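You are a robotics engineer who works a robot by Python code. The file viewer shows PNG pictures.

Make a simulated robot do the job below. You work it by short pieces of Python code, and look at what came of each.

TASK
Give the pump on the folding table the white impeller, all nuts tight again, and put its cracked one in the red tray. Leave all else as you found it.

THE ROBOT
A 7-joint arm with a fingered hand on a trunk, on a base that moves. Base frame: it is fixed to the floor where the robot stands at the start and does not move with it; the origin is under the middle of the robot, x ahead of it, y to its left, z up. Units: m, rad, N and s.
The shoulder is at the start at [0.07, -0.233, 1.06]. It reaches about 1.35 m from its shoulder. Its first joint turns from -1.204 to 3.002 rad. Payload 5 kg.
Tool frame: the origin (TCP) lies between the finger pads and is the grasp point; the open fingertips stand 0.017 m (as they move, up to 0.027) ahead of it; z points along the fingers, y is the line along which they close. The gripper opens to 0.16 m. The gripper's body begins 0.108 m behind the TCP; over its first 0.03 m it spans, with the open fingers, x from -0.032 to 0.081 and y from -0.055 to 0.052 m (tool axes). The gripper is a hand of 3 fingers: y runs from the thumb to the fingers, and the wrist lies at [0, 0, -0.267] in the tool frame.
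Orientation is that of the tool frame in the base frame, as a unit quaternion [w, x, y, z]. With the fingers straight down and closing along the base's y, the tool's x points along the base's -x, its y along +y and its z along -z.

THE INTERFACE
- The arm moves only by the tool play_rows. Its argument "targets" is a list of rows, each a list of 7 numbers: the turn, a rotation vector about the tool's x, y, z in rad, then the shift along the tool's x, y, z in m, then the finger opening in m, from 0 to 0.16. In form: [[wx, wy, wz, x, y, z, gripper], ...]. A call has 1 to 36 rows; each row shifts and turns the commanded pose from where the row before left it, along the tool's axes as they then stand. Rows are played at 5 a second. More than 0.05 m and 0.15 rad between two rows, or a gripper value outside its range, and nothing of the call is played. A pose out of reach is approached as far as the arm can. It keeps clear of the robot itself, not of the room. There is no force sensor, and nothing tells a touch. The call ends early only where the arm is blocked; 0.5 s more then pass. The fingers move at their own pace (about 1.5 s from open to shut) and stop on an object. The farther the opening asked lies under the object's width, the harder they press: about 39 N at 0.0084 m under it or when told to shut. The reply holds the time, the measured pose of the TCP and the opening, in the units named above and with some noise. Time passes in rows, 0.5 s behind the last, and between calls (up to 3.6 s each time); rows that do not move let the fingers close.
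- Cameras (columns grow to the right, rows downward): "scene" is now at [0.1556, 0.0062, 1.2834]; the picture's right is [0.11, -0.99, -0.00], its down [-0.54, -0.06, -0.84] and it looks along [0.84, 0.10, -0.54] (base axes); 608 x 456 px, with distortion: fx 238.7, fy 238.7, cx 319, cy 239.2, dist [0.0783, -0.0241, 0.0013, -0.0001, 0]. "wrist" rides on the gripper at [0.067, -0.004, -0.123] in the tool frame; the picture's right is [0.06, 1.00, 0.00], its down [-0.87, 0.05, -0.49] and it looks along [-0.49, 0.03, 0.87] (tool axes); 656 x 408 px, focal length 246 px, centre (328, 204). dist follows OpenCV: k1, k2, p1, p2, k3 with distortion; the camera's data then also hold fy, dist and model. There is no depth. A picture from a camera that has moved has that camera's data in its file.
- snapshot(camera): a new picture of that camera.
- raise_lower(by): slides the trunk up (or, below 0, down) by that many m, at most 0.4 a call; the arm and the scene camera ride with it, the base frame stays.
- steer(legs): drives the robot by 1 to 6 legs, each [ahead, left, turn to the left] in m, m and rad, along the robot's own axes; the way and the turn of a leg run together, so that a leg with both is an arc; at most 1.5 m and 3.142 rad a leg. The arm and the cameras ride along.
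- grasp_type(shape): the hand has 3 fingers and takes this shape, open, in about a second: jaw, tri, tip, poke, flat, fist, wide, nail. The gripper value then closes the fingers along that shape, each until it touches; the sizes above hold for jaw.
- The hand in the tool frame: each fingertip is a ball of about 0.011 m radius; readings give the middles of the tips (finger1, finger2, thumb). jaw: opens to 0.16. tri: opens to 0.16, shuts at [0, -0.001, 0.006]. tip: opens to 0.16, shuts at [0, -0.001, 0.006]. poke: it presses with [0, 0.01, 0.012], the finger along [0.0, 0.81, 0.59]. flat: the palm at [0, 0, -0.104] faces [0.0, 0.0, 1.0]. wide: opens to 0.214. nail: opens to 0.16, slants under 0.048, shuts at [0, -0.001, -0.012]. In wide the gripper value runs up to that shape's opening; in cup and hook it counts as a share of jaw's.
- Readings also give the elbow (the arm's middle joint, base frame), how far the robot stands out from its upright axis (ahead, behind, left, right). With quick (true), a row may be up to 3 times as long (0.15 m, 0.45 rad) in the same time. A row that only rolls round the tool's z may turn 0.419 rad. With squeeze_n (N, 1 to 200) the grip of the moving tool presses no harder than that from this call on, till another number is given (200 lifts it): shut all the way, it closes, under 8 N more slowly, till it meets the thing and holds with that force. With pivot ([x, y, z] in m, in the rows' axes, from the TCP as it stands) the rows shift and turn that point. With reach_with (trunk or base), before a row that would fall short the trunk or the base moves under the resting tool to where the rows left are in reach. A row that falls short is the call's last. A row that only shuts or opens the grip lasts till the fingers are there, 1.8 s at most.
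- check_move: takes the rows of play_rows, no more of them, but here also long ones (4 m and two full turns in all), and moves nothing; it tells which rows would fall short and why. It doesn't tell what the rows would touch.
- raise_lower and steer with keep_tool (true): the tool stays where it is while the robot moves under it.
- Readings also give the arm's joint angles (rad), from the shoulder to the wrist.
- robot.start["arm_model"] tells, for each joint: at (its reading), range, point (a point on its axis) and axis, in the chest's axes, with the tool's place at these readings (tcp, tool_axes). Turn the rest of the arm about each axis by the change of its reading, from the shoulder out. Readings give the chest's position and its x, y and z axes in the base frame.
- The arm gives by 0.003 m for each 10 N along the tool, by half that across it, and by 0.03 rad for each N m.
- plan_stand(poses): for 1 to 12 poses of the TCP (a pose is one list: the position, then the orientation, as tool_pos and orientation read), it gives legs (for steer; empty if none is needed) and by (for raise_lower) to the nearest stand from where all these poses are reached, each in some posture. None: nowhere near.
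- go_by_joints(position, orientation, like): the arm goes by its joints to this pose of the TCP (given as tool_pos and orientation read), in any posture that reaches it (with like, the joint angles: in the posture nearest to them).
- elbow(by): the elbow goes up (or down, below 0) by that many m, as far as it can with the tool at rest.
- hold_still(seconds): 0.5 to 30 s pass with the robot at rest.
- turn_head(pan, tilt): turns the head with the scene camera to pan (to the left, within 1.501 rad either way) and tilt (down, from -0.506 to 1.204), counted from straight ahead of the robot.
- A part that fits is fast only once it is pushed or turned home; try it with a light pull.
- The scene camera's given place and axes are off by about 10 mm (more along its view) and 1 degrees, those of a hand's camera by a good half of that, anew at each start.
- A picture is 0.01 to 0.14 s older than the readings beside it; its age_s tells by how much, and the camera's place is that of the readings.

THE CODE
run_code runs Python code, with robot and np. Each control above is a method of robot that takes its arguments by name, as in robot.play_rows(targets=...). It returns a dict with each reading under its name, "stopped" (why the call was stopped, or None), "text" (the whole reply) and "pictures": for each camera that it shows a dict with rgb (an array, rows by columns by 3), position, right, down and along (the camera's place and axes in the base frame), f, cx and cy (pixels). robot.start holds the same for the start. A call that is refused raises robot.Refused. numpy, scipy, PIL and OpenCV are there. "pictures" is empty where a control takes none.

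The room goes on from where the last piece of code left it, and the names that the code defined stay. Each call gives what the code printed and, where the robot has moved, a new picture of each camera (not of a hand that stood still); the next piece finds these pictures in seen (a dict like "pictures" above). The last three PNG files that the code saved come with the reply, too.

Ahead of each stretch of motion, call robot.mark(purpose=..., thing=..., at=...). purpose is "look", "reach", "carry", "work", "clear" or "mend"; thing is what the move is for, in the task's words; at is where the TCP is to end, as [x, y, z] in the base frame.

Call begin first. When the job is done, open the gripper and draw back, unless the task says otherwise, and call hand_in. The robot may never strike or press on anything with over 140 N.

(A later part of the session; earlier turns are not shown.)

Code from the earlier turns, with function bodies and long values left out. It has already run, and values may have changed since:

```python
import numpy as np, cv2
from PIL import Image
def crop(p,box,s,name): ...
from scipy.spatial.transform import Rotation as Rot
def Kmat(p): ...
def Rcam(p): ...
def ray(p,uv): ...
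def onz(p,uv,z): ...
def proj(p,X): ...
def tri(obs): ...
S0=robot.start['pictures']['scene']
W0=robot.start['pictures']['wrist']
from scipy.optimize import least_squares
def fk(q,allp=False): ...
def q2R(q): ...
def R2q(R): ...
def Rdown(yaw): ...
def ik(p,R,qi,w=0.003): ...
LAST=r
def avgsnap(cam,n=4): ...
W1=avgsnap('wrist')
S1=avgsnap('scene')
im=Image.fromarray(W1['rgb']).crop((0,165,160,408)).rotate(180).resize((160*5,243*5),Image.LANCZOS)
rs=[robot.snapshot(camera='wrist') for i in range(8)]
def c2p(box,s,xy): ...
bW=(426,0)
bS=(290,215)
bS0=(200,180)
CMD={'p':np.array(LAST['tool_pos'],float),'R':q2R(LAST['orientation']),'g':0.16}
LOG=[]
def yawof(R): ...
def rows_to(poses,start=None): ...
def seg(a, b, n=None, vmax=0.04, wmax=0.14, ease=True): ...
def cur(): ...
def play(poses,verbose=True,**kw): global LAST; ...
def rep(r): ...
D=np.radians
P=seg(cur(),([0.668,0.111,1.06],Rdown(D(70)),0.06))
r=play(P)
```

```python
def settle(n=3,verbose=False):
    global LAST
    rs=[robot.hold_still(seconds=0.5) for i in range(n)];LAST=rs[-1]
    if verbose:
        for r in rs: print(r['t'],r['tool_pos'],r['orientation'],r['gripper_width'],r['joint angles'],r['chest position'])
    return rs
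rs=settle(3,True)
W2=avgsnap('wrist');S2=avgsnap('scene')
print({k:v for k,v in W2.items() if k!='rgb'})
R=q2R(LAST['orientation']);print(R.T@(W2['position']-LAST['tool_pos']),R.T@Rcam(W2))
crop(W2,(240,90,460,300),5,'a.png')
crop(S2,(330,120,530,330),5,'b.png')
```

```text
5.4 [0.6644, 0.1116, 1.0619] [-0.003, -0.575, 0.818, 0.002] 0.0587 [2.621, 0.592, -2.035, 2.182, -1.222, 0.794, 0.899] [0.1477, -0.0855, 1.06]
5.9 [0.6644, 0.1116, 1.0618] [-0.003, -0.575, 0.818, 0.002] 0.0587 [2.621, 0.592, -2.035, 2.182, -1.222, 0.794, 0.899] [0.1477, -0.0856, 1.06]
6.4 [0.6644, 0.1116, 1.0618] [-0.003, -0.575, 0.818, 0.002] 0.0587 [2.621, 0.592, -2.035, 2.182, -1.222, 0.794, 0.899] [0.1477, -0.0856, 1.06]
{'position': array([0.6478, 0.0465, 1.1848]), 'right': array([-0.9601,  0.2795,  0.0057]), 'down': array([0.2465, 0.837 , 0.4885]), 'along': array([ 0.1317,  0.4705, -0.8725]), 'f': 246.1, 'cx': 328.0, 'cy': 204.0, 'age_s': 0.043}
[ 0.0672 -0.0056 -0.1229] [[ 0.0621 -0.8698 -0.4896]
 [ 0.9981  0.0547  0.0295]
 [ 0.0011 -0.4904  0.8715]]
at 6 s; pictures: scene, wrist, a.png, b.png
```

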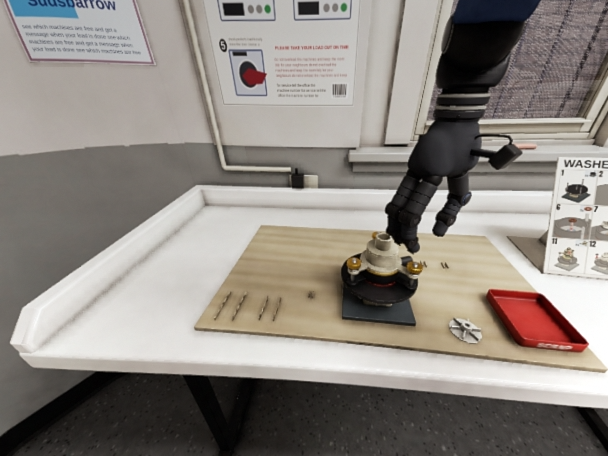

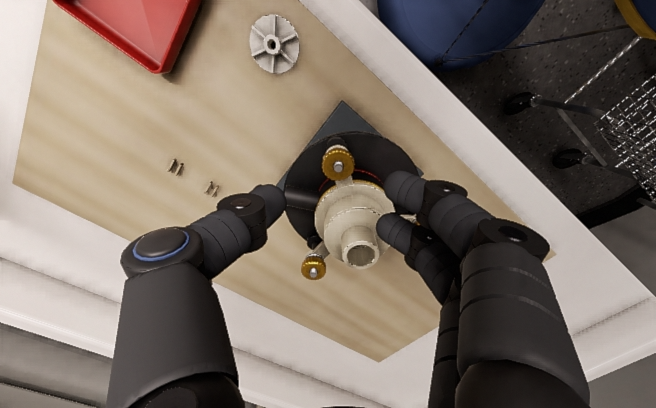

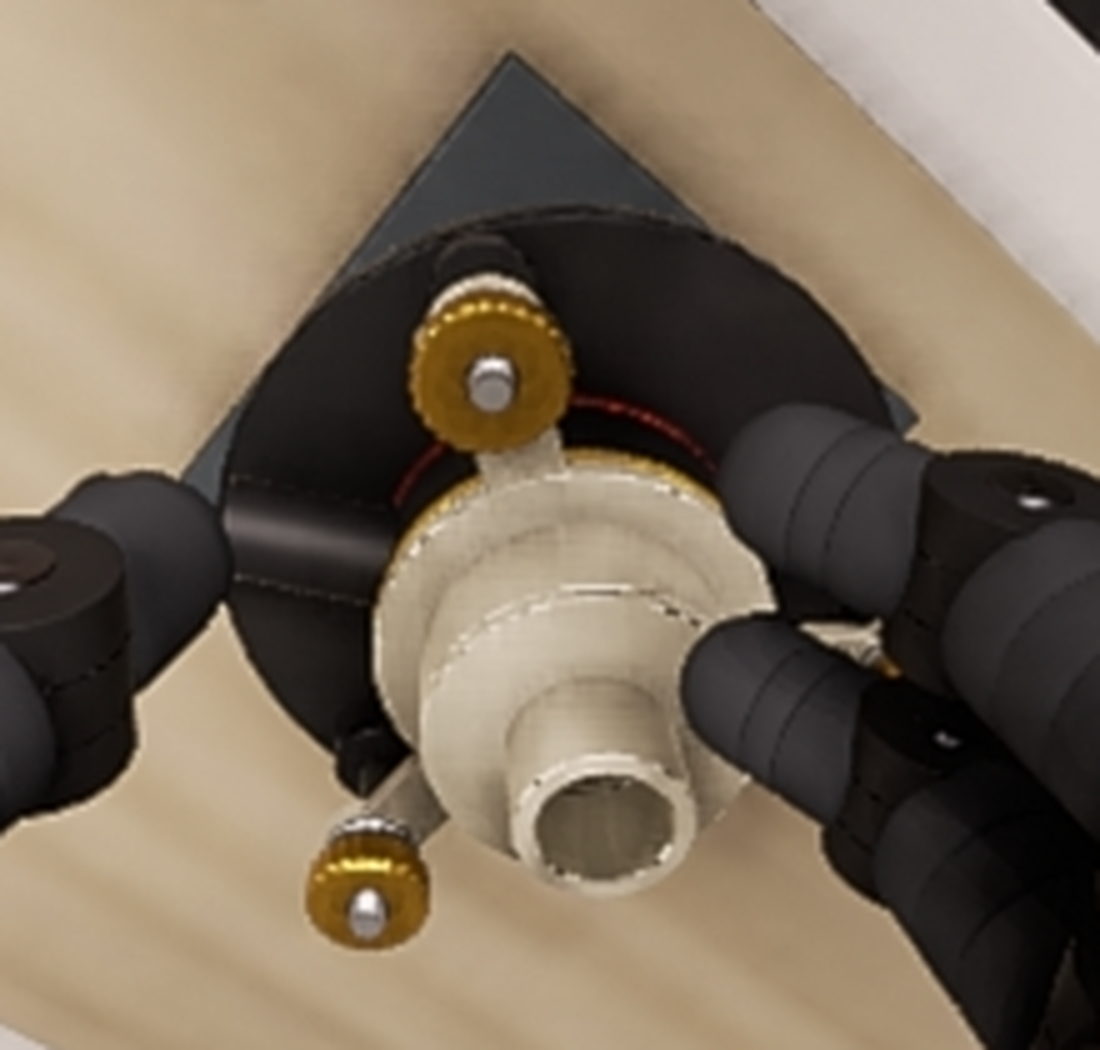

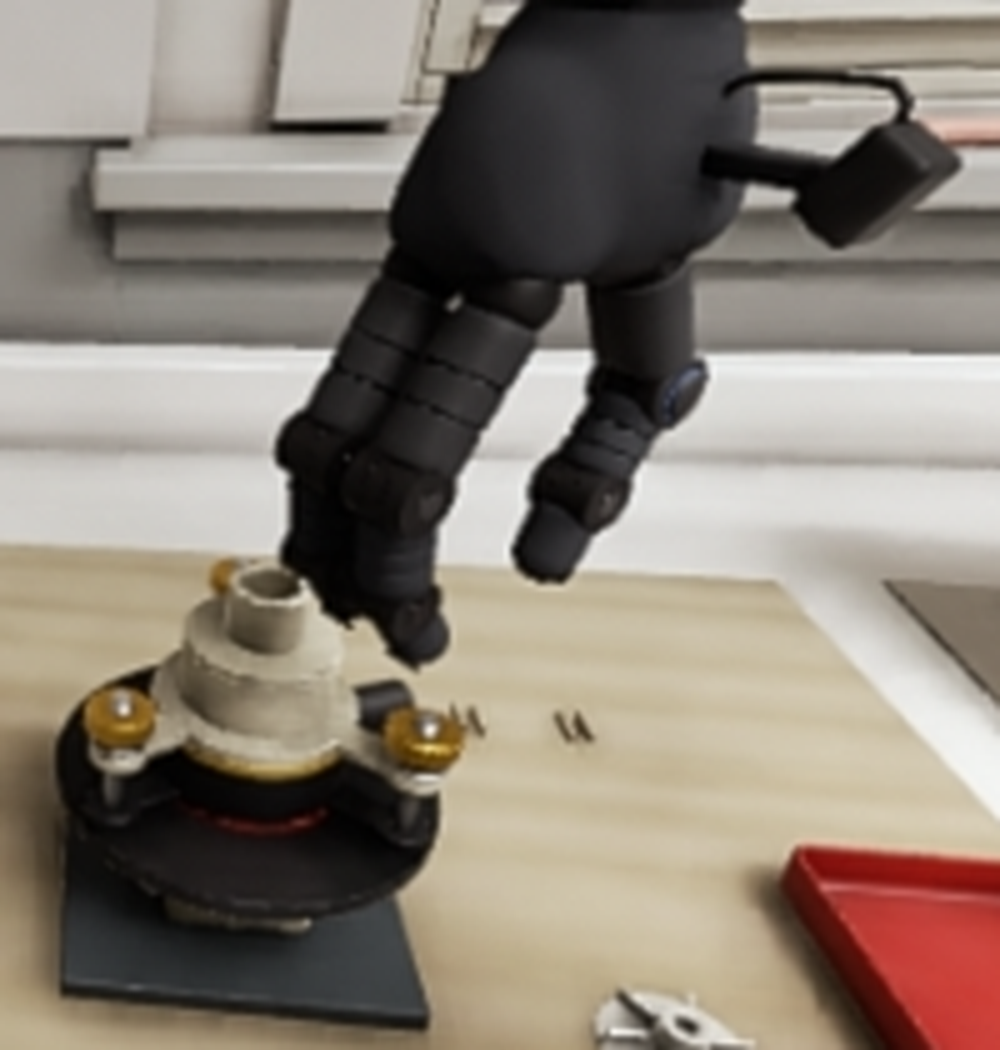

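```python
from PIL import ImageDraw
def tiles(items,name,half=12,s=10,cols=4,gamma=1.0):
    # items: (pic,uv,label)
    W=(2*half+1)*s
    rows=(len(items)+cols-1)//cols
    out=Image.new('RGB',(cols*(W+6),rows*(W+6)),(255,255,255));d=ImageDraw.Draw(out)
    for i,(p,uv,lab) in enumerate(items):
        M=np.array([[1/s,0,uv[0]-(W-1)/2/s],[0,1/s,uv[1]-(W-1)/2/s]])
        t=cv2.warpAffine(p['rgb'],M,(W,W),flags=cv2.INTER_CUBIC|cv2.WARP_INVERSE_MAP)
        t=(255*(t/255.)**gamma).astype(np.uint8)
        x0,y0=(i%cols)*(W+6),(i//cols)*(W+6);out.paste(Image.fromarray(t),(x0,y0))
        cx,cy=x0+(W-1)/2,y0+(W-1)/2
        for a,b in((4,14),(-14,-4)):
            d.line([cx+a,cy,cx+b,cy],fill=(0,255,0));d.line([cx,cy+a,cx,cy+b],fill=(0,255,0))
        d.text((x0+3,y0+3),lab,fill=(0,120,255))
    out.save(name)
PICS={'W0':W0,'W1':W1,'W2':W2,'S0':S0,'S1':S1}
OBS={('studR','W1'):c2p(bW,4.5,(711,264)),('studR','S1'):c2p(bS,5.5,(692,268)),('studR','S0'):c2p(bS0,5,(517,231)),('studR','W2'):c2p((240,90),5,(492,390)),
('studB','W1'):c2p(bW,4.5,(680,912)),('studB','W2'):c2p((240,90),5,(367,920)),
('studL','S1'):c2p(bS,5.5,(353,246)),('studL','S0'):c2p(bS0,5,(281,288)),
('top','S1'):c2p(bS,5.5,(517,116)),('top','S0'):c2p(bS0,5,(364,159)),('top','W2'):c2p((240,90),5,(605,826)),
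('imp','W1'):(391.5,21.5),('imp','S1'):c2p(bS,5.5,(977,601)),('imp','S0'):c2p(bS0,5,(724,385)),('imp','W2'):(273.5,44),('imp','W0'):c2p((380,130),4,(610,274)),
('pFR','W0'):c2p((380,130),4,(890,124)),('pFR','W1'):c2p(bW,4.5,(245,108)),('pFR','W2'):c2p((240,90),5,(511,55)),('pFR','S1'):c2p(bS,5.5,(690,597)),('pFR','S0'):c2p(bS0,5,(575,453)),
('pFL','W2'):c2p((240,90),5,(917,419)),('pFL','S1'):c2p(bS,5.5,(286,558)),('pFL','S0'):c2p(bS0,5,(301,546)),
('pBR','W0'):c2p((380,130),4,(918,425)),('pBR','W1'):c2p(bW,4.5,(72,711)),
('bBR','W1'):(241,272),('bBR','W2'):(13,183),('bBR','S1'):(485,235.5),('bBR','S0'):(335.5,201),
('bBL','W2'):(379,361),('bBL','S1'):(261,225),('bBL','S0'):(124,247),('bBL','W1'):(638,289),
('bFR','W0'):(383.5,225),('bFR','S0'):(411,252),('bFR','S1'):(606,369),
('bFL','S0'):(90.5,375),('bFL','S1'):(193.5,327.5),('bFL','W2'):(556,254)}
it=[(PICS[k[1]],v,k[0]+' '+k[1]) for k,v in OBS.items()]
tiles(it[:20],'a.png',half=10,s=11,cols=5);tiles(it[20:],'b.png',half=10,s=11,cols=5)
```

```text
at 6 s; pictures: a.png, b.png
```

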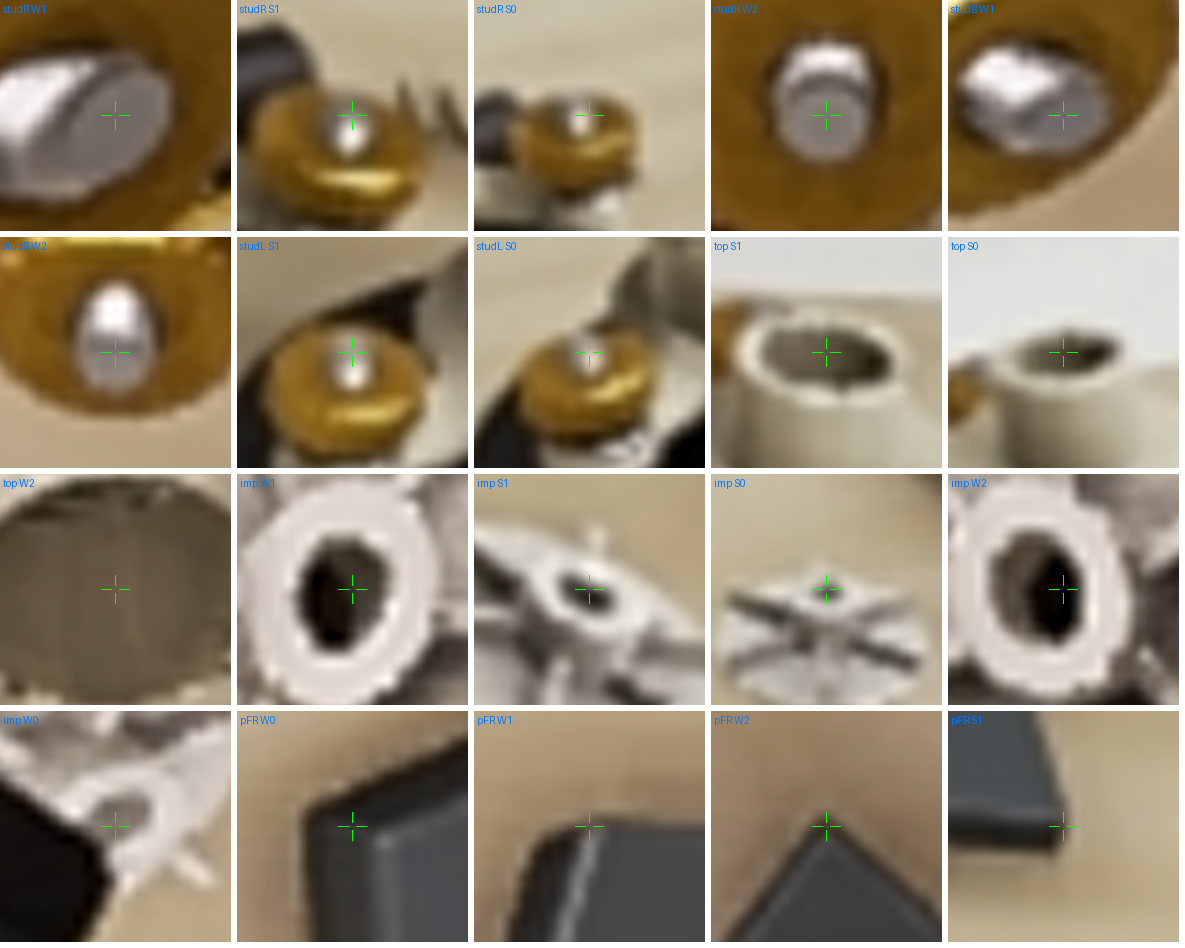

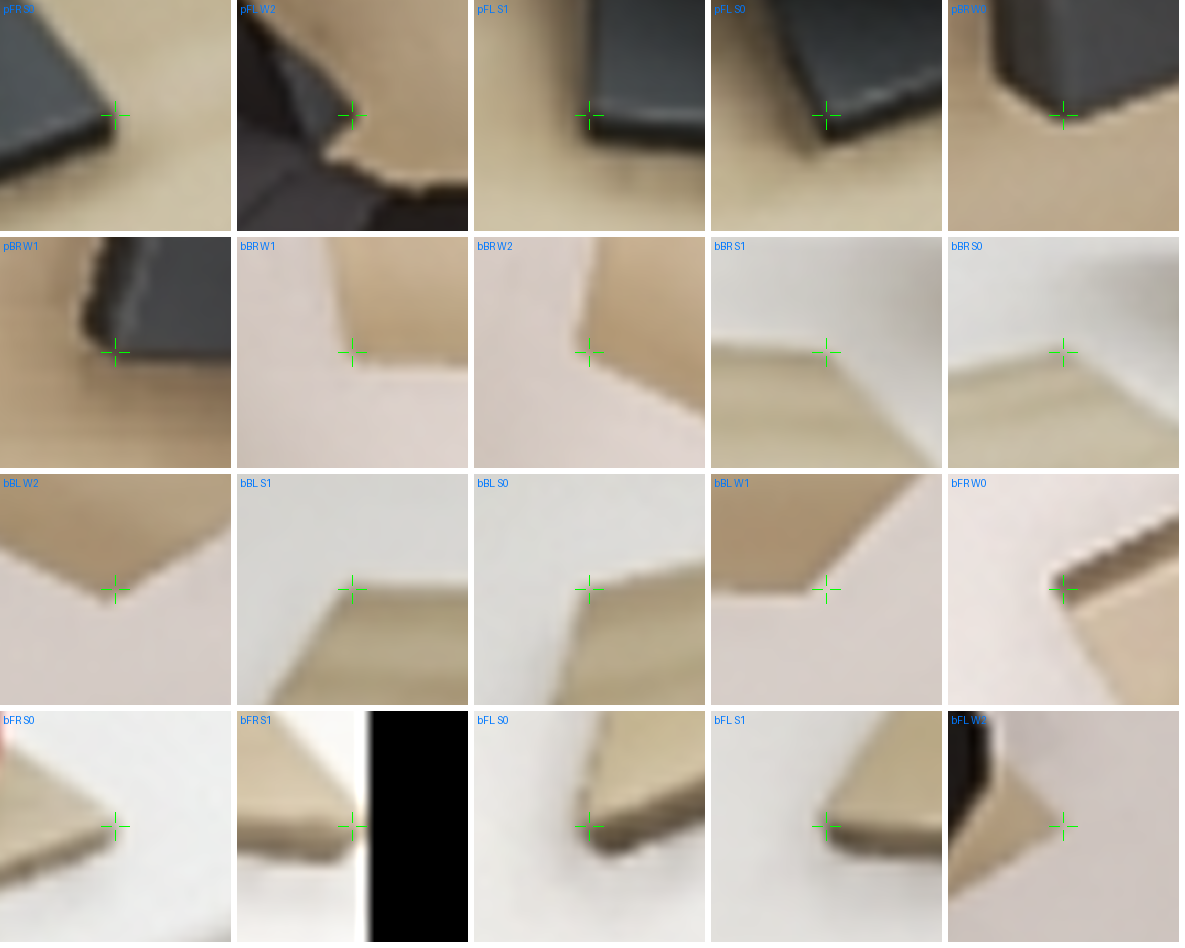

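```python
corr={('studR','W1'):(0,.3),('studR','S1'):(0,-.5),('studR','S0'):(-.7,-.7),('studR','W2'):(0,.4),('studB','W1'):(.3,0),('studB','W2'):(0,.8),('studL','S1'):(0,-.7),('studL','S0'):(0,-.3),('top','S1'):(-.2,.4),('top','S0'):(.2,.2),
('imp','W1'):(-.8,.4),('imp','S1'):(-.3,.4),('imp','S0'):(0,.3),('imp','W2'):(-2.4,-.2),('imp','W0'):(.3,-1.1),('pFR','W0'):(2,1),('pFR','W1'):(.2,-.2),('pFR','W2'):(0,-1),('pFR','S1'):(.2,-.8),('pFR','S0'):(-.3,0),('pFL','W2'):(.4,-.3),('pFL','S1'):(0,-.2),('pFL','S0'):(-.4,.3),('pBR','W0'):(0,1),('pBR','W1'):(0,.6),
('bBR','W1'):(-.5,.9),('bBR','W2'):(-1.3,.3),('bBR','S0'):(0,-.6),('bBL','W2'):(-.8,1.2),('bBL','S1'):(-.7,-.5),('bBL','S0'):(-.6,-.3),('bBL','W1'):(-1.9,.5),('bFR','W0'):(.2,2.2),('bFR','S0'):(0,-.6),('bFR','S1'):(.4,-.8),('bFL','S0'):(-.7,.2),('bFL','S1'):(-.8,-.4),('bFL','W2'):(0,-.4)}
for k in OBS: OBS[k]=np.array(OBS[k],float)+np.array(corr.get(k,(0,0)))
# nominal wrist mount in tool frame
CT=np.array([0.067,-0.004,-0.123]); CR=Rcam({'right':np.array([0.0621,0.9981,0.0011]),'down':np.array([-0.8698,0.0547,-0.4904]),'along':np.array([-0.4896,0.0295,0.8715])})
def adj(p,m,v=None):
    R=Rcam(p);o=np.array(p['position'],float)
    if v is not None: o=o+v[:3];R=Rot.from_rotvec(v[3:]).as_matrix()@R
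    q=dict(p);q['position']=o+R@m[:3];R=R@Rot.from_rotvec(m[3:]).as_matrix()
    q['right'],q['down'],q['along']=R.T;return q
TOOLCAM={'position':CT,'right':CR[:,0],'down':CR[:,1],'along':CR[:,2],'f':246.1,'cx':328.,'cy':204.}
TOBS=[]  # (tool-frame point, uv, sigma px)
def BA(verbose=True):
    global MW,MS,PTS,VD,CP
    names=sorted({k[0] for k in OBS});views=sorted({k[1] for k in OBS})
    X0=[]
    for n in names:
        ob=[(PICS[k[1]],v) for k,v in OBS.items() if k[0]==n]
        X0.append(tri(ob)[0] if len(ob)>1 else onz(*ob[0],0.9))
    nv=len(views)
    def un(x): return x[:6],x[6:12],dict(zip(views,x[12:12+6*nv].reshape(-1,6))),dict(zip(names,x[12+6*nv:].reshape(-1,3)))
    def f(x,ret=False):
        mw,ms,vd,X=un(x);cp={v:adj(PICS[v],mw if v[0]=='W' else ms,vd[v]) for v in views}
        res=[]
        for v in views:
            ks=[k for k in OBS if k[1]==v]
            e=proj(cp[v],[X[k[0]] for k in ks])-np.array([OBS[k] for k in ks]);res.append(e.ravel()/0.4)
            if ret: print(v,{k[0]:tuple(np.round(a,1).tolist()) for k,a in zip(ks,e)})
        tc=adj(TOOLCAM,mw)
        for P_,uv,s in TOBS:
            e=proj(tc,P_)[0]-uv;res.append(e/s)
            if ret: print('tool',P_,e.round(1))
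        res+= [mw[:3]/0.004,mw[3:]/0.008,ms[:3]/0.008,ms[3:]/0.015]
        for v in views: res+=[vd[v][:3]/0.001,vd[v][3:]/0.002]
        bz=[X[n][2] for n in names if n in('bBR','bBL','bFR','bFL')];res.append((np.array(bz)-np.mean(bz))/0.0003)
        for grp in SAMEZ:
            bz=[X[n][2] for n in names if n in grp]
            if len(bz)>1: res.append((np.array(bz)-np.mean(bz))/0.0002)
        return np.concatenate(res)
    x0=np.r_[np.zeros(12+6*nv),np.ravel(X0)]
    s=least_squares(f,x0,loss='soft_l1',f_scale=2.5,x_scale=0.001)
    MW,MS,VD,PTS=un(s.x);CP={v:adj(PICS[v],MW if v[0]=='W' else MS,VD[v]) for v in views}
    sd=np.sqrt(np.diag(np.linalg.pinv(s.jac.T@s.jac)))
    if verbose:
        if verbose>1: f(s.x,True)
        print('MW',MW,sd[:6]);print('MS',MS,sd[6:12])
        for v in views: print(v,(VD[v]*1e3).round(1),end='; ')
        print()
        for n,a in zip(names,sd[12+6*nv:].reshape(-1,3)): print(n,PTS[n],(a*1e3).round(1))
SAMEZ=[('studR','studB','studL'),('pFR','pFL','pBR')]
BA(2)
tc=adj(TOOLCAM,MW)
tips=np.array([[0.015,0.040,0.006],[-0.015,0.040,0.006],[0,-0.041,0.005]])
def circ(c,r,n=72,a0=0,a1=2*np.pi): 
    t=np.linspace(a0,a1,n);return np.c_[c[0]+r*np.cos(t),c[1]+r*np.sin(t),np.full(n,c[2])]
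def overlay(p,box,s,name,curves=(),pts=(),balls=(),cam=None,gamma=1.0):
    cam=cam or p
    a=(255*(p['rgb']/255.)**gamma).astype(np.uint8)
    im=Image.fromarray(a).crop(box);im=im.resize((int(im.width*s),int(im.height*s)),Image.BICUBIC);d=ImageDraw.Draw(im)
    T=lambda uv:(np.asarray(uv)-box[:2]+0.5)*s-0.5
    for c in curves:
        uv=T(proj(cam,c))
        for u in uv: d.ellipse([u[0]-.7,u[1]-.7,u[0]+.7,u[1]+.7],fill=(0,255,0))
    for X in pts:
        u=T(proj(cam,X))[0];d.line([u[0]-5,u[1],u[0]+5,u[1]],fill=(255,0,255));d.line([u[0],u[1]-5,u[0],u[1]+5],fill=(255,0,255))
    for c,r in balls:
        v=np.array(c)-cam['position'];L=np.linalg.norm(v);v/=L;a1=np.cross(v,[1,0.3,0.1]);a1/=np.linalg.norm(a1);a2=np.cross(v,a1);t=np.linspace(0,6.283,60)[:,None]
        for u in T(proj(cam,np.array(c)+r*(np.cos(t)*a1+np.sin(t)*a2))): d.ellipse([u[0]-.7,u[1]-.7,u[0]+.7,u[1]+.7],fill=(0,255,255))
    if name: im.save(name)
    return im
overlay(W2,(220,150,460,280),5,'a.png',balls=[(t,0.011) for t in tips],pts=tips,cam=tc,gamma=0.6)
```

```text
S0 {'studR': (-0.6, -0.3), 'studL': (-0.2, -0.4), 'top': (-0.0, 0.2), 'imp': (0.1, 0.3), 'pFR': (0.6, -0.2), 'pFL': (0.2, 0.1), 'bBR': (0.2, 0.1), 'bBL': (-0.2, 0.2), 'bFR': (0.2, 0.1), 'bFL': (-0.1, 0.0)}
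S1 {'studR': (-0.4, 0.0), 'studL': (0.1, 0.3), 'top': (0.1, 0.0), 'imp': (-0.2, 0.0), 'pFR': (0.2, 0.3), 'pFL': (0.1, -0.3), 'bBR': (-0.2, -0.2), 'bBL': (0.1, -0.1), 'bFR': (0.0, 0.1), 'bFL': (0.2, -0.1)}
W0 {'imp': (-0.1, 0.4), 'pFR': (-0.0, -0.3), 'pBR': (0.0, -0.2), 'bFR': (0.2, 0.1)}
W1 {'studR': (-0.0, 0.0), 'studB': (0.2, -0.0), 'imp': (0.2, -0.1), 'pFR': (-0.1, -0.2), 'pBR': (-0.1, 0.1), 'bBR': (0.1, 0.2), 'bBL': (-0.2, 0.1)}
W2 {'studR': (-0.1, -0.4), 'studB': (-0.2, -0.0), 'top': (0.0, 0.1), 'imp': (-0.1, -0.0), 'pFR': (-0.1, 0.9), 'pFL': (0.2, 0.1), 'bBR': (-0.0, -0.3), 'bBL': (0.2, -0.1), 'bFL': (0.1, -0.0)}
MW [-0.0033 -0.0072 -0.0056 -0.0032 -0.0089 -0.0053] [0.0022 0.0029 0.0039 0.0028 0.0032 0.0044]
MS [ 0.0005  0.0049  0.0026  0.0049 -0.0032 -0.0043] [0.0022 0.004  0.0031 0.0028 0.0046 0.0033]
S0 [-0.5 -0.1  0.7 -0.6  0.3  0.3]; S1 [ 0.4  0.3 -0.8  0.7  0.  -0.2]; W0 [ 0.2 -0.1 -0.2 -1.1 -0.3  1. ]; W1 [-0.7  0.3  0.5 -0.6 -0.1 -0.4]; W2 [ 0.7 -0.5 -0.2  0.5  0.9 -0.5]; 
bBL [0.7088 0.6788 0.8509] [4.4 5.5 5. ]
bBR [1.1487 0.0512 0.8509] [6.1 4.  5. ]
bFL [0.3462 0.425  0.8508] [2.7 3.2 5. ]
bFR [ 0.7851 -0.2009  0.8509] [3.4 2.7 5. ]
imp [ 0.7033 -0.0002  0.8714] [2.5 2.  4.8]
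pBR [0.7677 0.1628 0.8658] [3.  2.6 4.9]
pFL [0.559  0.1992 0.8658] [2.2 2.2 4.9]
pFR [0.6447 0.0765 0.8658] [2.3 2.  4.9]
studB [0.7208 0.2211 0.9915] [2.8 2.8 4.6]
studL [0.5967 0.2043 0.9915] [2.5 2.4 4.6]
studR [0.6627 0.1103 0.9915] [2.3 2.1 4.6]
top [0.6625 0.1805 1.0232] [2.4 2.4 4.5]
at 6 s; pictures: a.png
```

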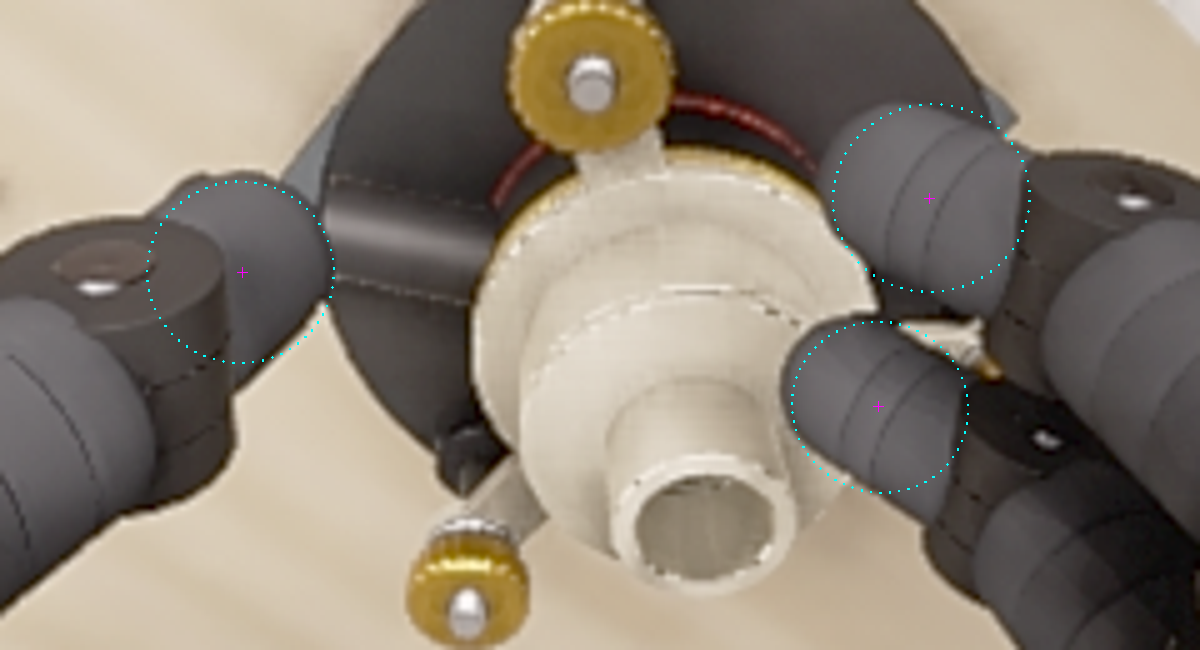

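```python
from scipy.ndimage import map_coordinates, gaussian_filter1d
def edges(img,uv,nrm,k=3,pol=0,chan=None):
    t=np.arange(-k,k+0.01,0.1);out=[];st=[]
    a=img.astype(float)
    for u,n in zip(uv,nrm):
        xy=u[None]+t[:,None]*n[None]
        pr=np.array([map_coordinates(a[...,c],[xy[:,1],xy[:,0]],order=1,mode='nearest') for c in range(3)])
        g=gaussian_filter1d(pr,4,axis=1,order=1,mode='nearest')*10
        if chan is not None: m=(np.array(chan)@g)*pol if pol else np.abs(np.array(chan)@g)
        else: m=g.mean(0)*pol if pol else np.linalg.norm(g,axis=0)/1.7
        i=np.argmax(m);out.append(xy[i]);st.append(m[i] if 1<i<len(t)-2 else 0)
    return np.array(out),np.array(st)
def ball_edges(pic,cam,c,r,a0,a1,k=4):
    v=np.array(c)-cam['position'];v/=np.linalg.norm(v)
    e1=cam['right']-v*(v@cam['right']);e1/=np.linalg.norm(e1);e2=np.cross(v,e1)
    t=np.radians(np.linspace(a0,a1,14))[:,None]
    uv=proj(cam,np.array(c)+r*(np.cos(t)*e1+np.sin(t)*e2));n=uv-proj(cam,c);n/=np.linalg.norm(n,axis=1)[:,None]
    return edges(pic['rgb'],uv,n,k)
tips2=np.mean([r['fingertips'] for r in rs],0);print(tips2)
tips1=np.array([[0.015,0.0905,0.006],[-0.015,0.0905,0.006],[0,-0.0915,0.005]])
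SIL=[]
im=[]
for pic,c,a0,a1 in [(W2,tips2[0],150,270),(W2,tips2[1],150,270),(W2,tips2[2],-80,20),(W1,tips1[0],170,280),(W1,tips1[1],160,250),(W1,tips1[2],-90,20)]:
    e,s=ball_edges(pic,tc,c,0.011,a0,a1);e=e[s>8];SIL.append((c,e))
    u=proj(tc,c)[0];box=(int(u[0]-32),int(u[1]-32),int(u[0]+32),int(u[1]+32))
    i=overlay(pic,box,6,None,balls=[(c,0.011)],cam=tc,gamma=0.6);d=ImageDraw.Draw(i)
    for x in (e-box[:2]+0.5)*6-0.5: d.ellipse([x[0]-2,x[1]-2,x[0]+2,x[1]+2],fill=(255,0,0))
    im.append(i)
def mosaic(ims,name,cols=3):
    w=max(i.width for i in ims);h=max(i.height for i in ims);o=Image.new('RGB',(w*cols,h*((len(ims)+cols-1)//cols)))
    for j,i in enumerate(ims): o.paste(i,((j%cols)*w,(j//cols)*h))
    o.save(name)
mosaic(im,'a.png')
def silres(mw,r):
    t=adj(TOOLCAM,mw);res=[]
    for c,e in SIL:
        v=np.c_[(e-[328,204])/246.1,np.ones(len(e))]@Rcam(t).T;v/=np.linalg.norm(v,axis=1)[:,None]
        d=np.linalg.norm(np.cross(v,c-t['position']),axis=1);res.append(d-r)
    return np.concatenate(res)
s=least_squares(lambda x:np.r_[silres(x[:6],x[6])/0.0003,x[:3]/0.005,(x[3:6]-MW[3:])/0.004],np.r_[MW,0.011],loss='soft_l1');print(s.x,np.std(silres(s.x[:6],s.x[6])))
```

```text
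[[ 0.0145  0.0395  0.007 ]
 [-0.0153  0.0396  0.0075]
 [-0.0003 -0.0413  0.0052]]
[-0.0026 -0.006  -0.0096 -0.0039 -0.0114 -0.0096  0.0109] 0.0008425522813649135
at 6 s; pictures: a.png
```

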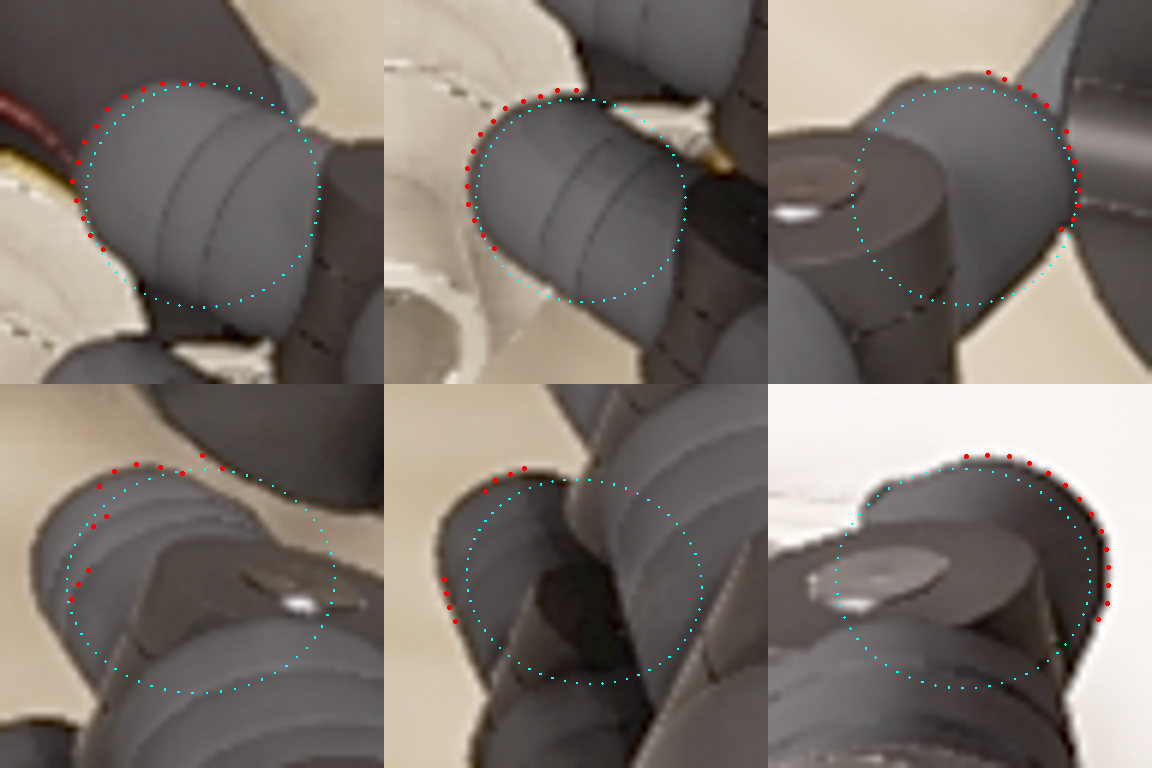

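```python
x=s.x
for it_ in range(3):
    tc=adj(TOOLCAM,x[:6]);SIL=[];im=[]
    for pic,c,a0,a1 in [(W2,tips2[0],150,270),(W2,tips2[1],150,270),(W2,tips2[2],-80,20),(W1,tips1[0],170,270),(W1,tips1[1],160,250),(W1,tips1[2],-80,20)]:
        e,s_=ball_edges(pic,tc,c,x[6],a0,a1,k=4);e=e[s_>8];SIL.append((c,e))
        u=proj(tc,c)[0];box=(int(u[0]-32),int(u[1]-32),int(u[0]+32),int(u[1]+32))
        i=overlay(pic,box,6,None,balls=[(c,x[6])],cam=tc,gamma=0.6);d=ImageDraw.Draw(i)
        for xx in (e-box[:2]+0.5)*6-0.5: d.ellipse([xx[0]-2,xx[1]-2,xx[0]+2,xx[1]+2],fill=(255,0,0))
        im.append(i)
    s=least_squares(lambda x:np.r_[silres(x[:6],x[6])/0.0003,x[:3]/0.005,(x[3:6]-MW[3:])/0.004],x,loss='soft_l1');x=s.x;print(s.x,np.std(silres(s.x[:6],s.x[6])))
mosaic(im,'a.png')
```

```text
[-0.0056 -0.0023 -0.0121  0.0173  0.0073 -0.0067  0.0105] 0.0002994228678637954
[-0.0058 -0.0019 -0.0123  0.0195  0.0082 -0.0062  0.0104] 0.00029171254257719716
[-0.0058 -0.0021 -0.0124  0.0181  0.008  -0.0062  0.0104] 0.0003016091942970388
at 6 s; pictures: a.png
```

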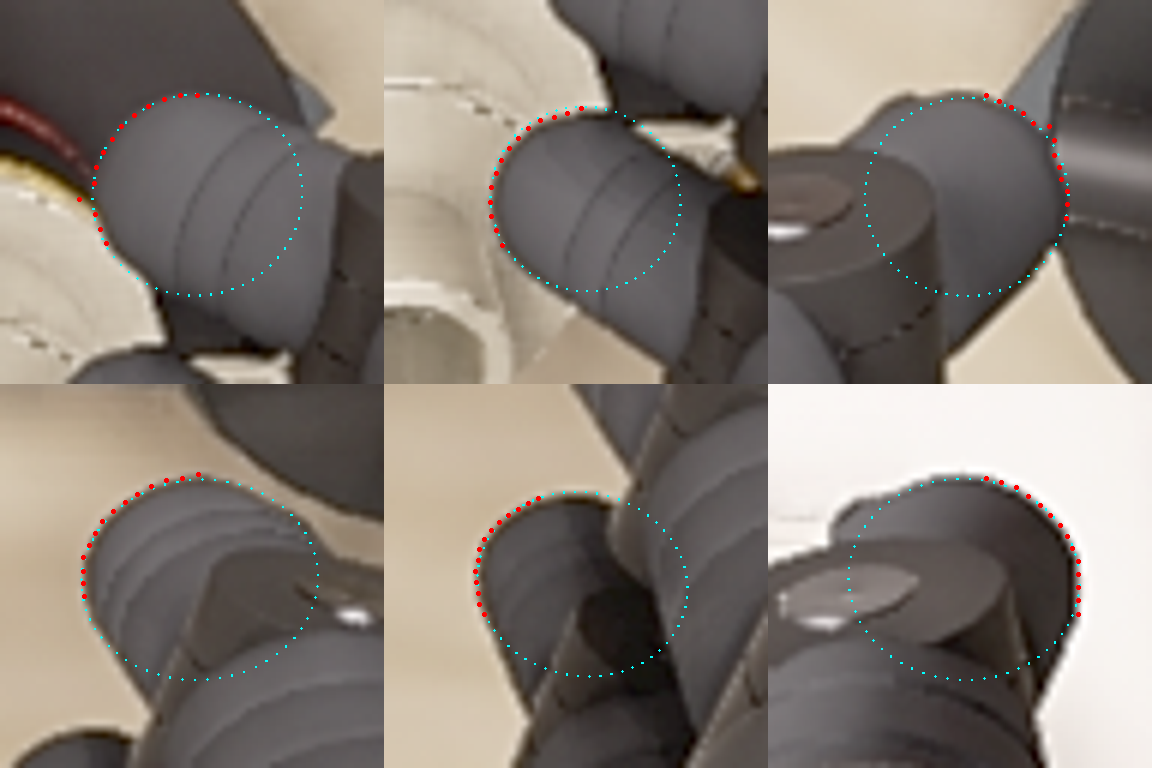

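```python
def silres(mw,r):
    t=adj(TOOLCAM,mw);res=[];Rc=Rcam(t)
    for c,e in SIL:
        v=np.c_[(e-[328,204])/246.1,np.ones(len(e))]@Rc.T;v/=np.linalg.norm(v,axis=1)[:,None]
        d=np.linalg.norm(np.cross(v,c-t['position']),axis=1);res.append(d-(r[0] if c[1]>0 else r[1]))
    return np.concatenate(res)
PTS={}
def BA(verbose=1):
    global MW,MS,PTS,VD,CP,RT,tc
    names=sorted({k[0] for k in OBS});views=sorted({k[1] for k in OBS})
    X0=[]
    for n in names:
        ob=[(PICS[k[1]],v) for k,v in OBS.items() if k[0]==n]
        X0.append(PTS[n] if n in PTS else tri(ob)[0])
    nv=len(views)
    def un(x): return x[:6],x[6:12],dict(zip(views,x[12:12+6*nv].reshape(-1,6))),dict(zip(names,x[12+6*nv:-2].reshape(-1,3))),x[-2:]
    KS={v:[k for k in OBS if k[1]==v] for v in views}
    def f(x,ret=False):
        mw,ms,vd,X,rt=un(x);cp={v:adj(PICS[v],mw if v[0]=='W' else ms,vd[v]) for v in views}
        res=[]
        for v in views:
            ks=KS[v]
            e=proj(cp[v],[X[k[0]] for k in ks])-np.array([OBS[k] for k in ks]);res.append(e.ravel()/0.4)
            if ret: print(v,{k[0]:tuple(np.round(a,1).tolist()) for k,a in zip(ks,e)})
        sr=silres(mw,rt);res.append(sr/0.0012);res.append((rt-[0.011,0.012])/0.0006)
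        if ret: print('sil',sr.std(),rt)
        res+= [mw[:3]/0.005,mw[3:]/0.008,ms[:3]/0.008,ms[3:]/0.015]
        for v in views: res+=[vd[v][:3]/0.001,vd[v][3:]/0.002]
        for grp in SAMEZ:
            bz=[X[n][2] for n in names if n in grp]
            if len(bz)>1: res.append((np.array(bz)-np.mean(bz))/0.0002)
        return np.concatenate(res)
    x0=np.r_[MW,MS,np.ravel([VD.get(v,np.zeros(6)) for v in views]),np.ravel(X0),0.011,0.012]
    s=least_squares(f,x0,loss='soft_l1',f_scale=2.5,x_scale=0.001)
    MW,MS,VD,PTS,RT=un(s.x);CP={v:adj(PICS[v],MW if v[0]=='W' else MS,VD[v]) for v in views};tc=adj(TOOLCAM,MW)
    sd=np.sqrt(np.diag(np.linalg.pinv(s.jac.T@s.jac)))
    if verbose:
        if verbose>1: f(s.x,True)
        print('MW',MW,sd[:6]);print('MS',MS,sd[6:12])
        for v in views: print(v,(VD[v]*1e3).round(1),end='; ')
        print()
        for n,a in zip(names,sd[12+6*nv:-2].reshape(-1,3)): print(n,PTS[n],(a*1e3).round(1))
SAMEZ.append(('bBR','bBL','bFR','bFL'))
BA(2)
St=np.array([PTS[k] for k in('studR','studB','studL')])
s=least_squares(lambda x:np.linalg.norm(St[:,:2]-x[:2],axis=1)-x[2],[0.66,0.18,0.07]);print(s.x,np.degrees(np.arctan2(*(St[:,:2]-s.x[:2]).T[::-1])))
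C=PTS['top'][:2];print(np.linalg.norm(St[:,:2]-C,axis=1),np.degrees(np.arctan2(*(St[:,:2]-C).T[::-1])))
zt=PTS['top'][2];zs=St[0,2]
cv=[circ([*C,zt],0.0135),circ([*C,zt-0.02],0.03),circ([*C,zt-0.055],0.04),circ([*C,0.935],0.08)]+[circ([*p[:2],zs-0.008],0.0135,36) for p in St]+[circ([*p[:2],zs-0.017],0.0135,36) for p in St]
overlay(W1,(426,0,656,230),4.5,'b.png',cv,cam=CP['W1']);overlay(W2,(270,110,440,290),6,'a.png',cv,cam=CP['W2']);overlay(S1,(330,220,440,315),10,'c.png',cv,cam=CP['S1'])
```

```text
S0 {'studR': (-0.6, -0.3), 'studL': (-0.2, -0.4), 'top': (-0.0, 0.2), 'imp': (0.0, 0.3), 'pFR': (0.6, -0.3), 'pFL': (0.2, 0.0), 'bBR': (0.1, 0.2), 'bBL': (-0.1, 0.2), 'bFR': (0.2, 0.0), 'bFL': (-0.1, 0.0)}
S1 {'studR': (-0.4, 0.0), 'studL': (0.1, 0.3), 'top': (0.2, 0.0), 'imp': (-0.2, -0.0), 'pFR': (0.2, 0.2), 'pFL': (0.1, -0.3), 'bBR': (-0.2, -0.2), 'bBL': (0.1, -0.1), 'bFR': (0.1, 0.1), 'bFL': (0.1, -0.1)}
W0 {'imp': (-0.2, 0.4), 'pFR': (-0.1, -0.3), 'pBR': (0.0, -0.2), 'bFR': (0.2, 0.1)}
W1 {'studR': (-0.0, 0.0), 'studB': (0.1, -0.0), 'imp': (0.2, -0.1), 'pFR': (-0.1, -0.2), 'pBR': (-0.1, 0.1), 'bBR': (0.1, 0.2), 'bBL': (-0.2, 0.1)}
W2 {'studR': (-0.1, -0.4), 'studB': (-0.2, -0.0), 'top': (0.0, 0.1), 'imp': (-0.0, -0.0), 'pFR': (-0.1, 0.9), 'pFL': (0.2, 0.1), 'bBR': (-0.0, -0.3), 'bBL': (0.3, -0.1), 'bFL': (0.1, -0.1)}
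sil 0.0004080720736444026 [0.0104 0.0114]
MW [-0.0023 -0.0058 -0.0116 -0.0028 -0.0083 -0.0035] [0.0006 0.0005 0.0009 0.0028 0.0025 0.0025]
MS [ 0.0006 -0.0001 -0.0005  0.0046 -0.0022 -0.0033] [0.0021 0.002  0.0021 0.0028 0.0035 0.0024]
S0 [-0.4 -0.1  0.7 -0.7  0.2  0.3]; S1 [ 0.3  0.2 -0.7  0.7  0.2 -0.2]; W0 [ 0.3 -0.1 -0.4 -1.5 -0.3  0.8]; W1 [-0.8 -0.1  0.4 -1.1  0.  -0.3]; W2 [ 0.6  0.  -0.   0.9  0.5 -0.5]; 
bBL [0.7076 0.6752 0.8586] [2.2 4.  1.9]
bBR [1.1437 0.0498 0.8586] [3.6 1.7 1.9]
bFL [0.3462 0.4231 0.8586] [2.  2.3 1.9]
bFR [ 0.7821 -0.2007  0.8586] [1.8 1.1 1.9]
imp [ 0.7013 -0.0008  0.8788] [1.  0.9 1.7]
pBR [0.7656 0.1613 0.8733] [1.2 1.4 1.8]
pFL [0.5579 0.1979 0.8733] [1.2 1.4 1.8]
pFR [0.6431 0.0756 0.8733] [1.  1.  1.8]
studB [0.7191 0.2194 0.9984] [1.  1.5 1.5]
studL [0.5956 0.203  0.9984] [1.6 1.5 1.5]
studR [0.6611 0.1092 0.9985] [0.9 1.  1.4]
top [0.6611 0.1791 1.0299] [1.  1.3 1.5]
[0.6615 0.1793 0.0701] [-90.3377  34.8258 160.2641]
[0.0699 0.0706 0.0697] [-89.9353  34.7423 159.9596]
at 6 s; pictures: b.png, a.png, c.png
```

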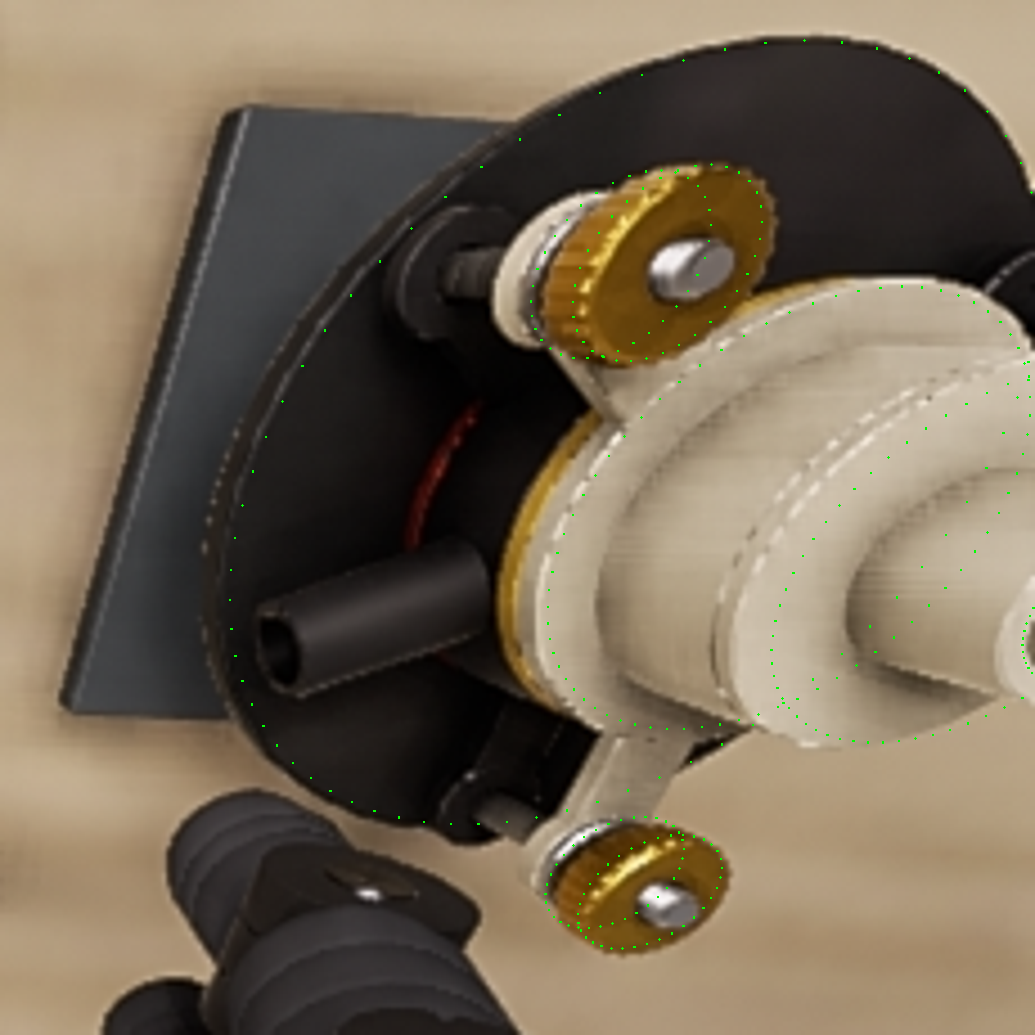

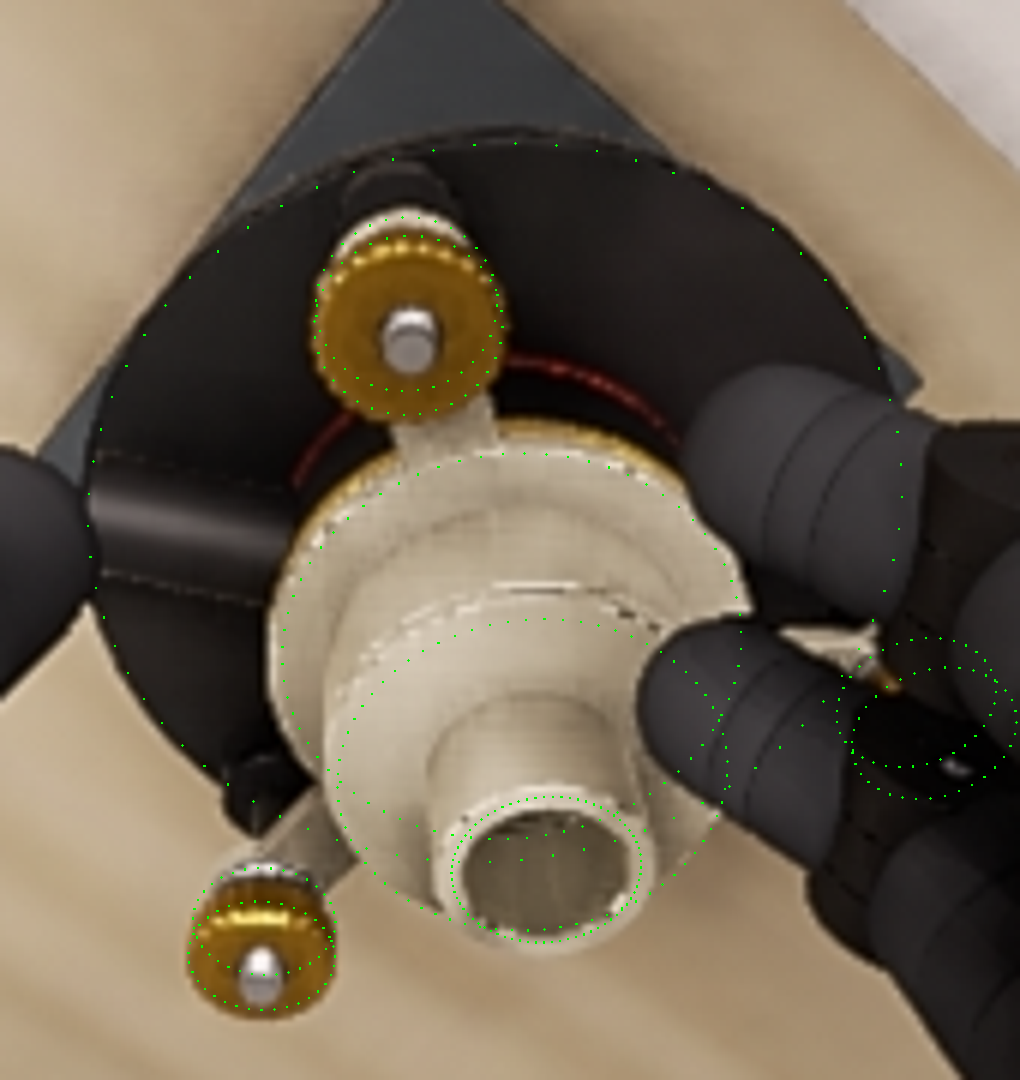

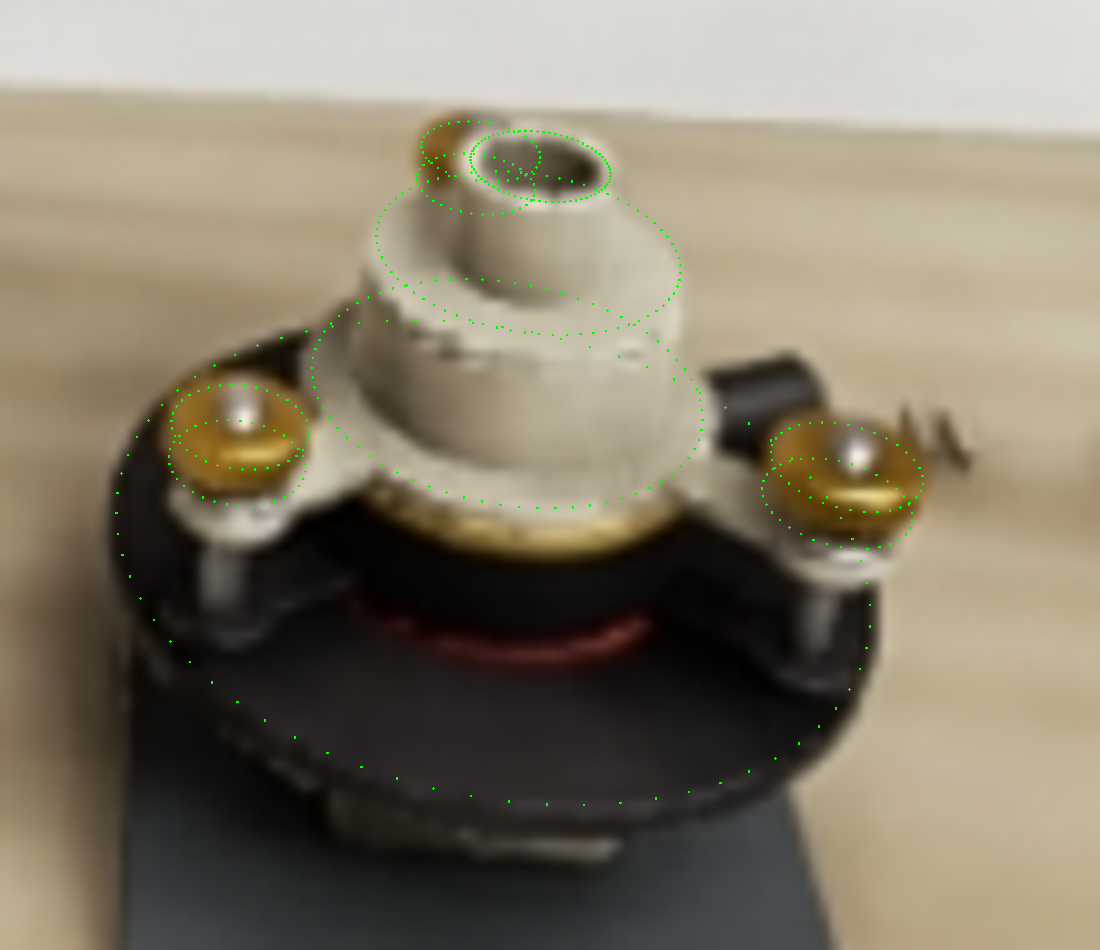

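```python
def onplane(cam,uv,n,d):
    o,v=ray(cam,uv);n=np.array(n,float);return o+v*(d-n@o)/(n@v)
def toolpose(cam):
    Rt=Rcam(cam)@Rcam(tc).T;return cam['position']-Rt@tc['position'],Rt
p2,R2=toolpose(CP['W2']);print(p2,np.degrees(yawof(R2)),R2[:,2])
for n,uv,xs in [('f1 distal',(446,190),0.027),('f1 mid',(515,234),0.029),('f2 distal',(429,237.5),-0.003),('th distal',(240,204),0.013),('th mid',(162,244),0.016)]:
    print(n,onplane(tc,uv,[1,0,0],xs))
cs2=adj(S2,MS,VD['S1'])
for n,uv,us in [('f1 distal',(446,190),c2p((330,120),5,(432,608))),('f1 mid',(515,234),c2p((330,120),5,(428,503))),('th distal',(240,204),c2p((330,120),5,(608,508))),('th mid',(162,244),c2p((330,120),5,(684,395)))]:
    X,e=tri([(CP['W2'],uv),(cs2,us)]);print(n,R2.T@(X-p2),e)
overlay(S2,(375,150,485,260),9,'a.png',balls=[(p2+R2@t,0.011) for t in tips2],cam=cs2,gamma=0.6)
overlay(W2,(100,150,580,330),2.4,'b.png',gamma=0.6)
```

```text
[0.6664 0.111  1.0617] 70.18019166546466 [-0.0077  0.0007 -1.    ]
f1 distal [ 0.027   0.0537 -0.0199]
f1 mid [ 0.029   0.0623 -0.0583]
f2 distal [-0.003   0.0534 -0.0192]
th distal [ 0.013  -0.0491 -0.0215]
th mid [ 0.016  -0.0656 -0.0588]
f1 distal [ 0.0274  0.0546 -0.0168] [array([-0.6, -3.3]), array([-0.8, -0.8])]
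f1 mid [ 0.0267  0.0655 -0.0549] [array([-0. , -0.1]), array([-0., -0.])]
th distal [ 0.011  -0.0512 -0.0164] [array([-0.4, -1.6]), array([-0.4, -0.3])]
th mid [ 0.0144 -0.0673 -0.0567] [array([-0.1, -0.5]), array([-0.1, -0.1])]
at 6 s; pictures: a.png, b.png
```

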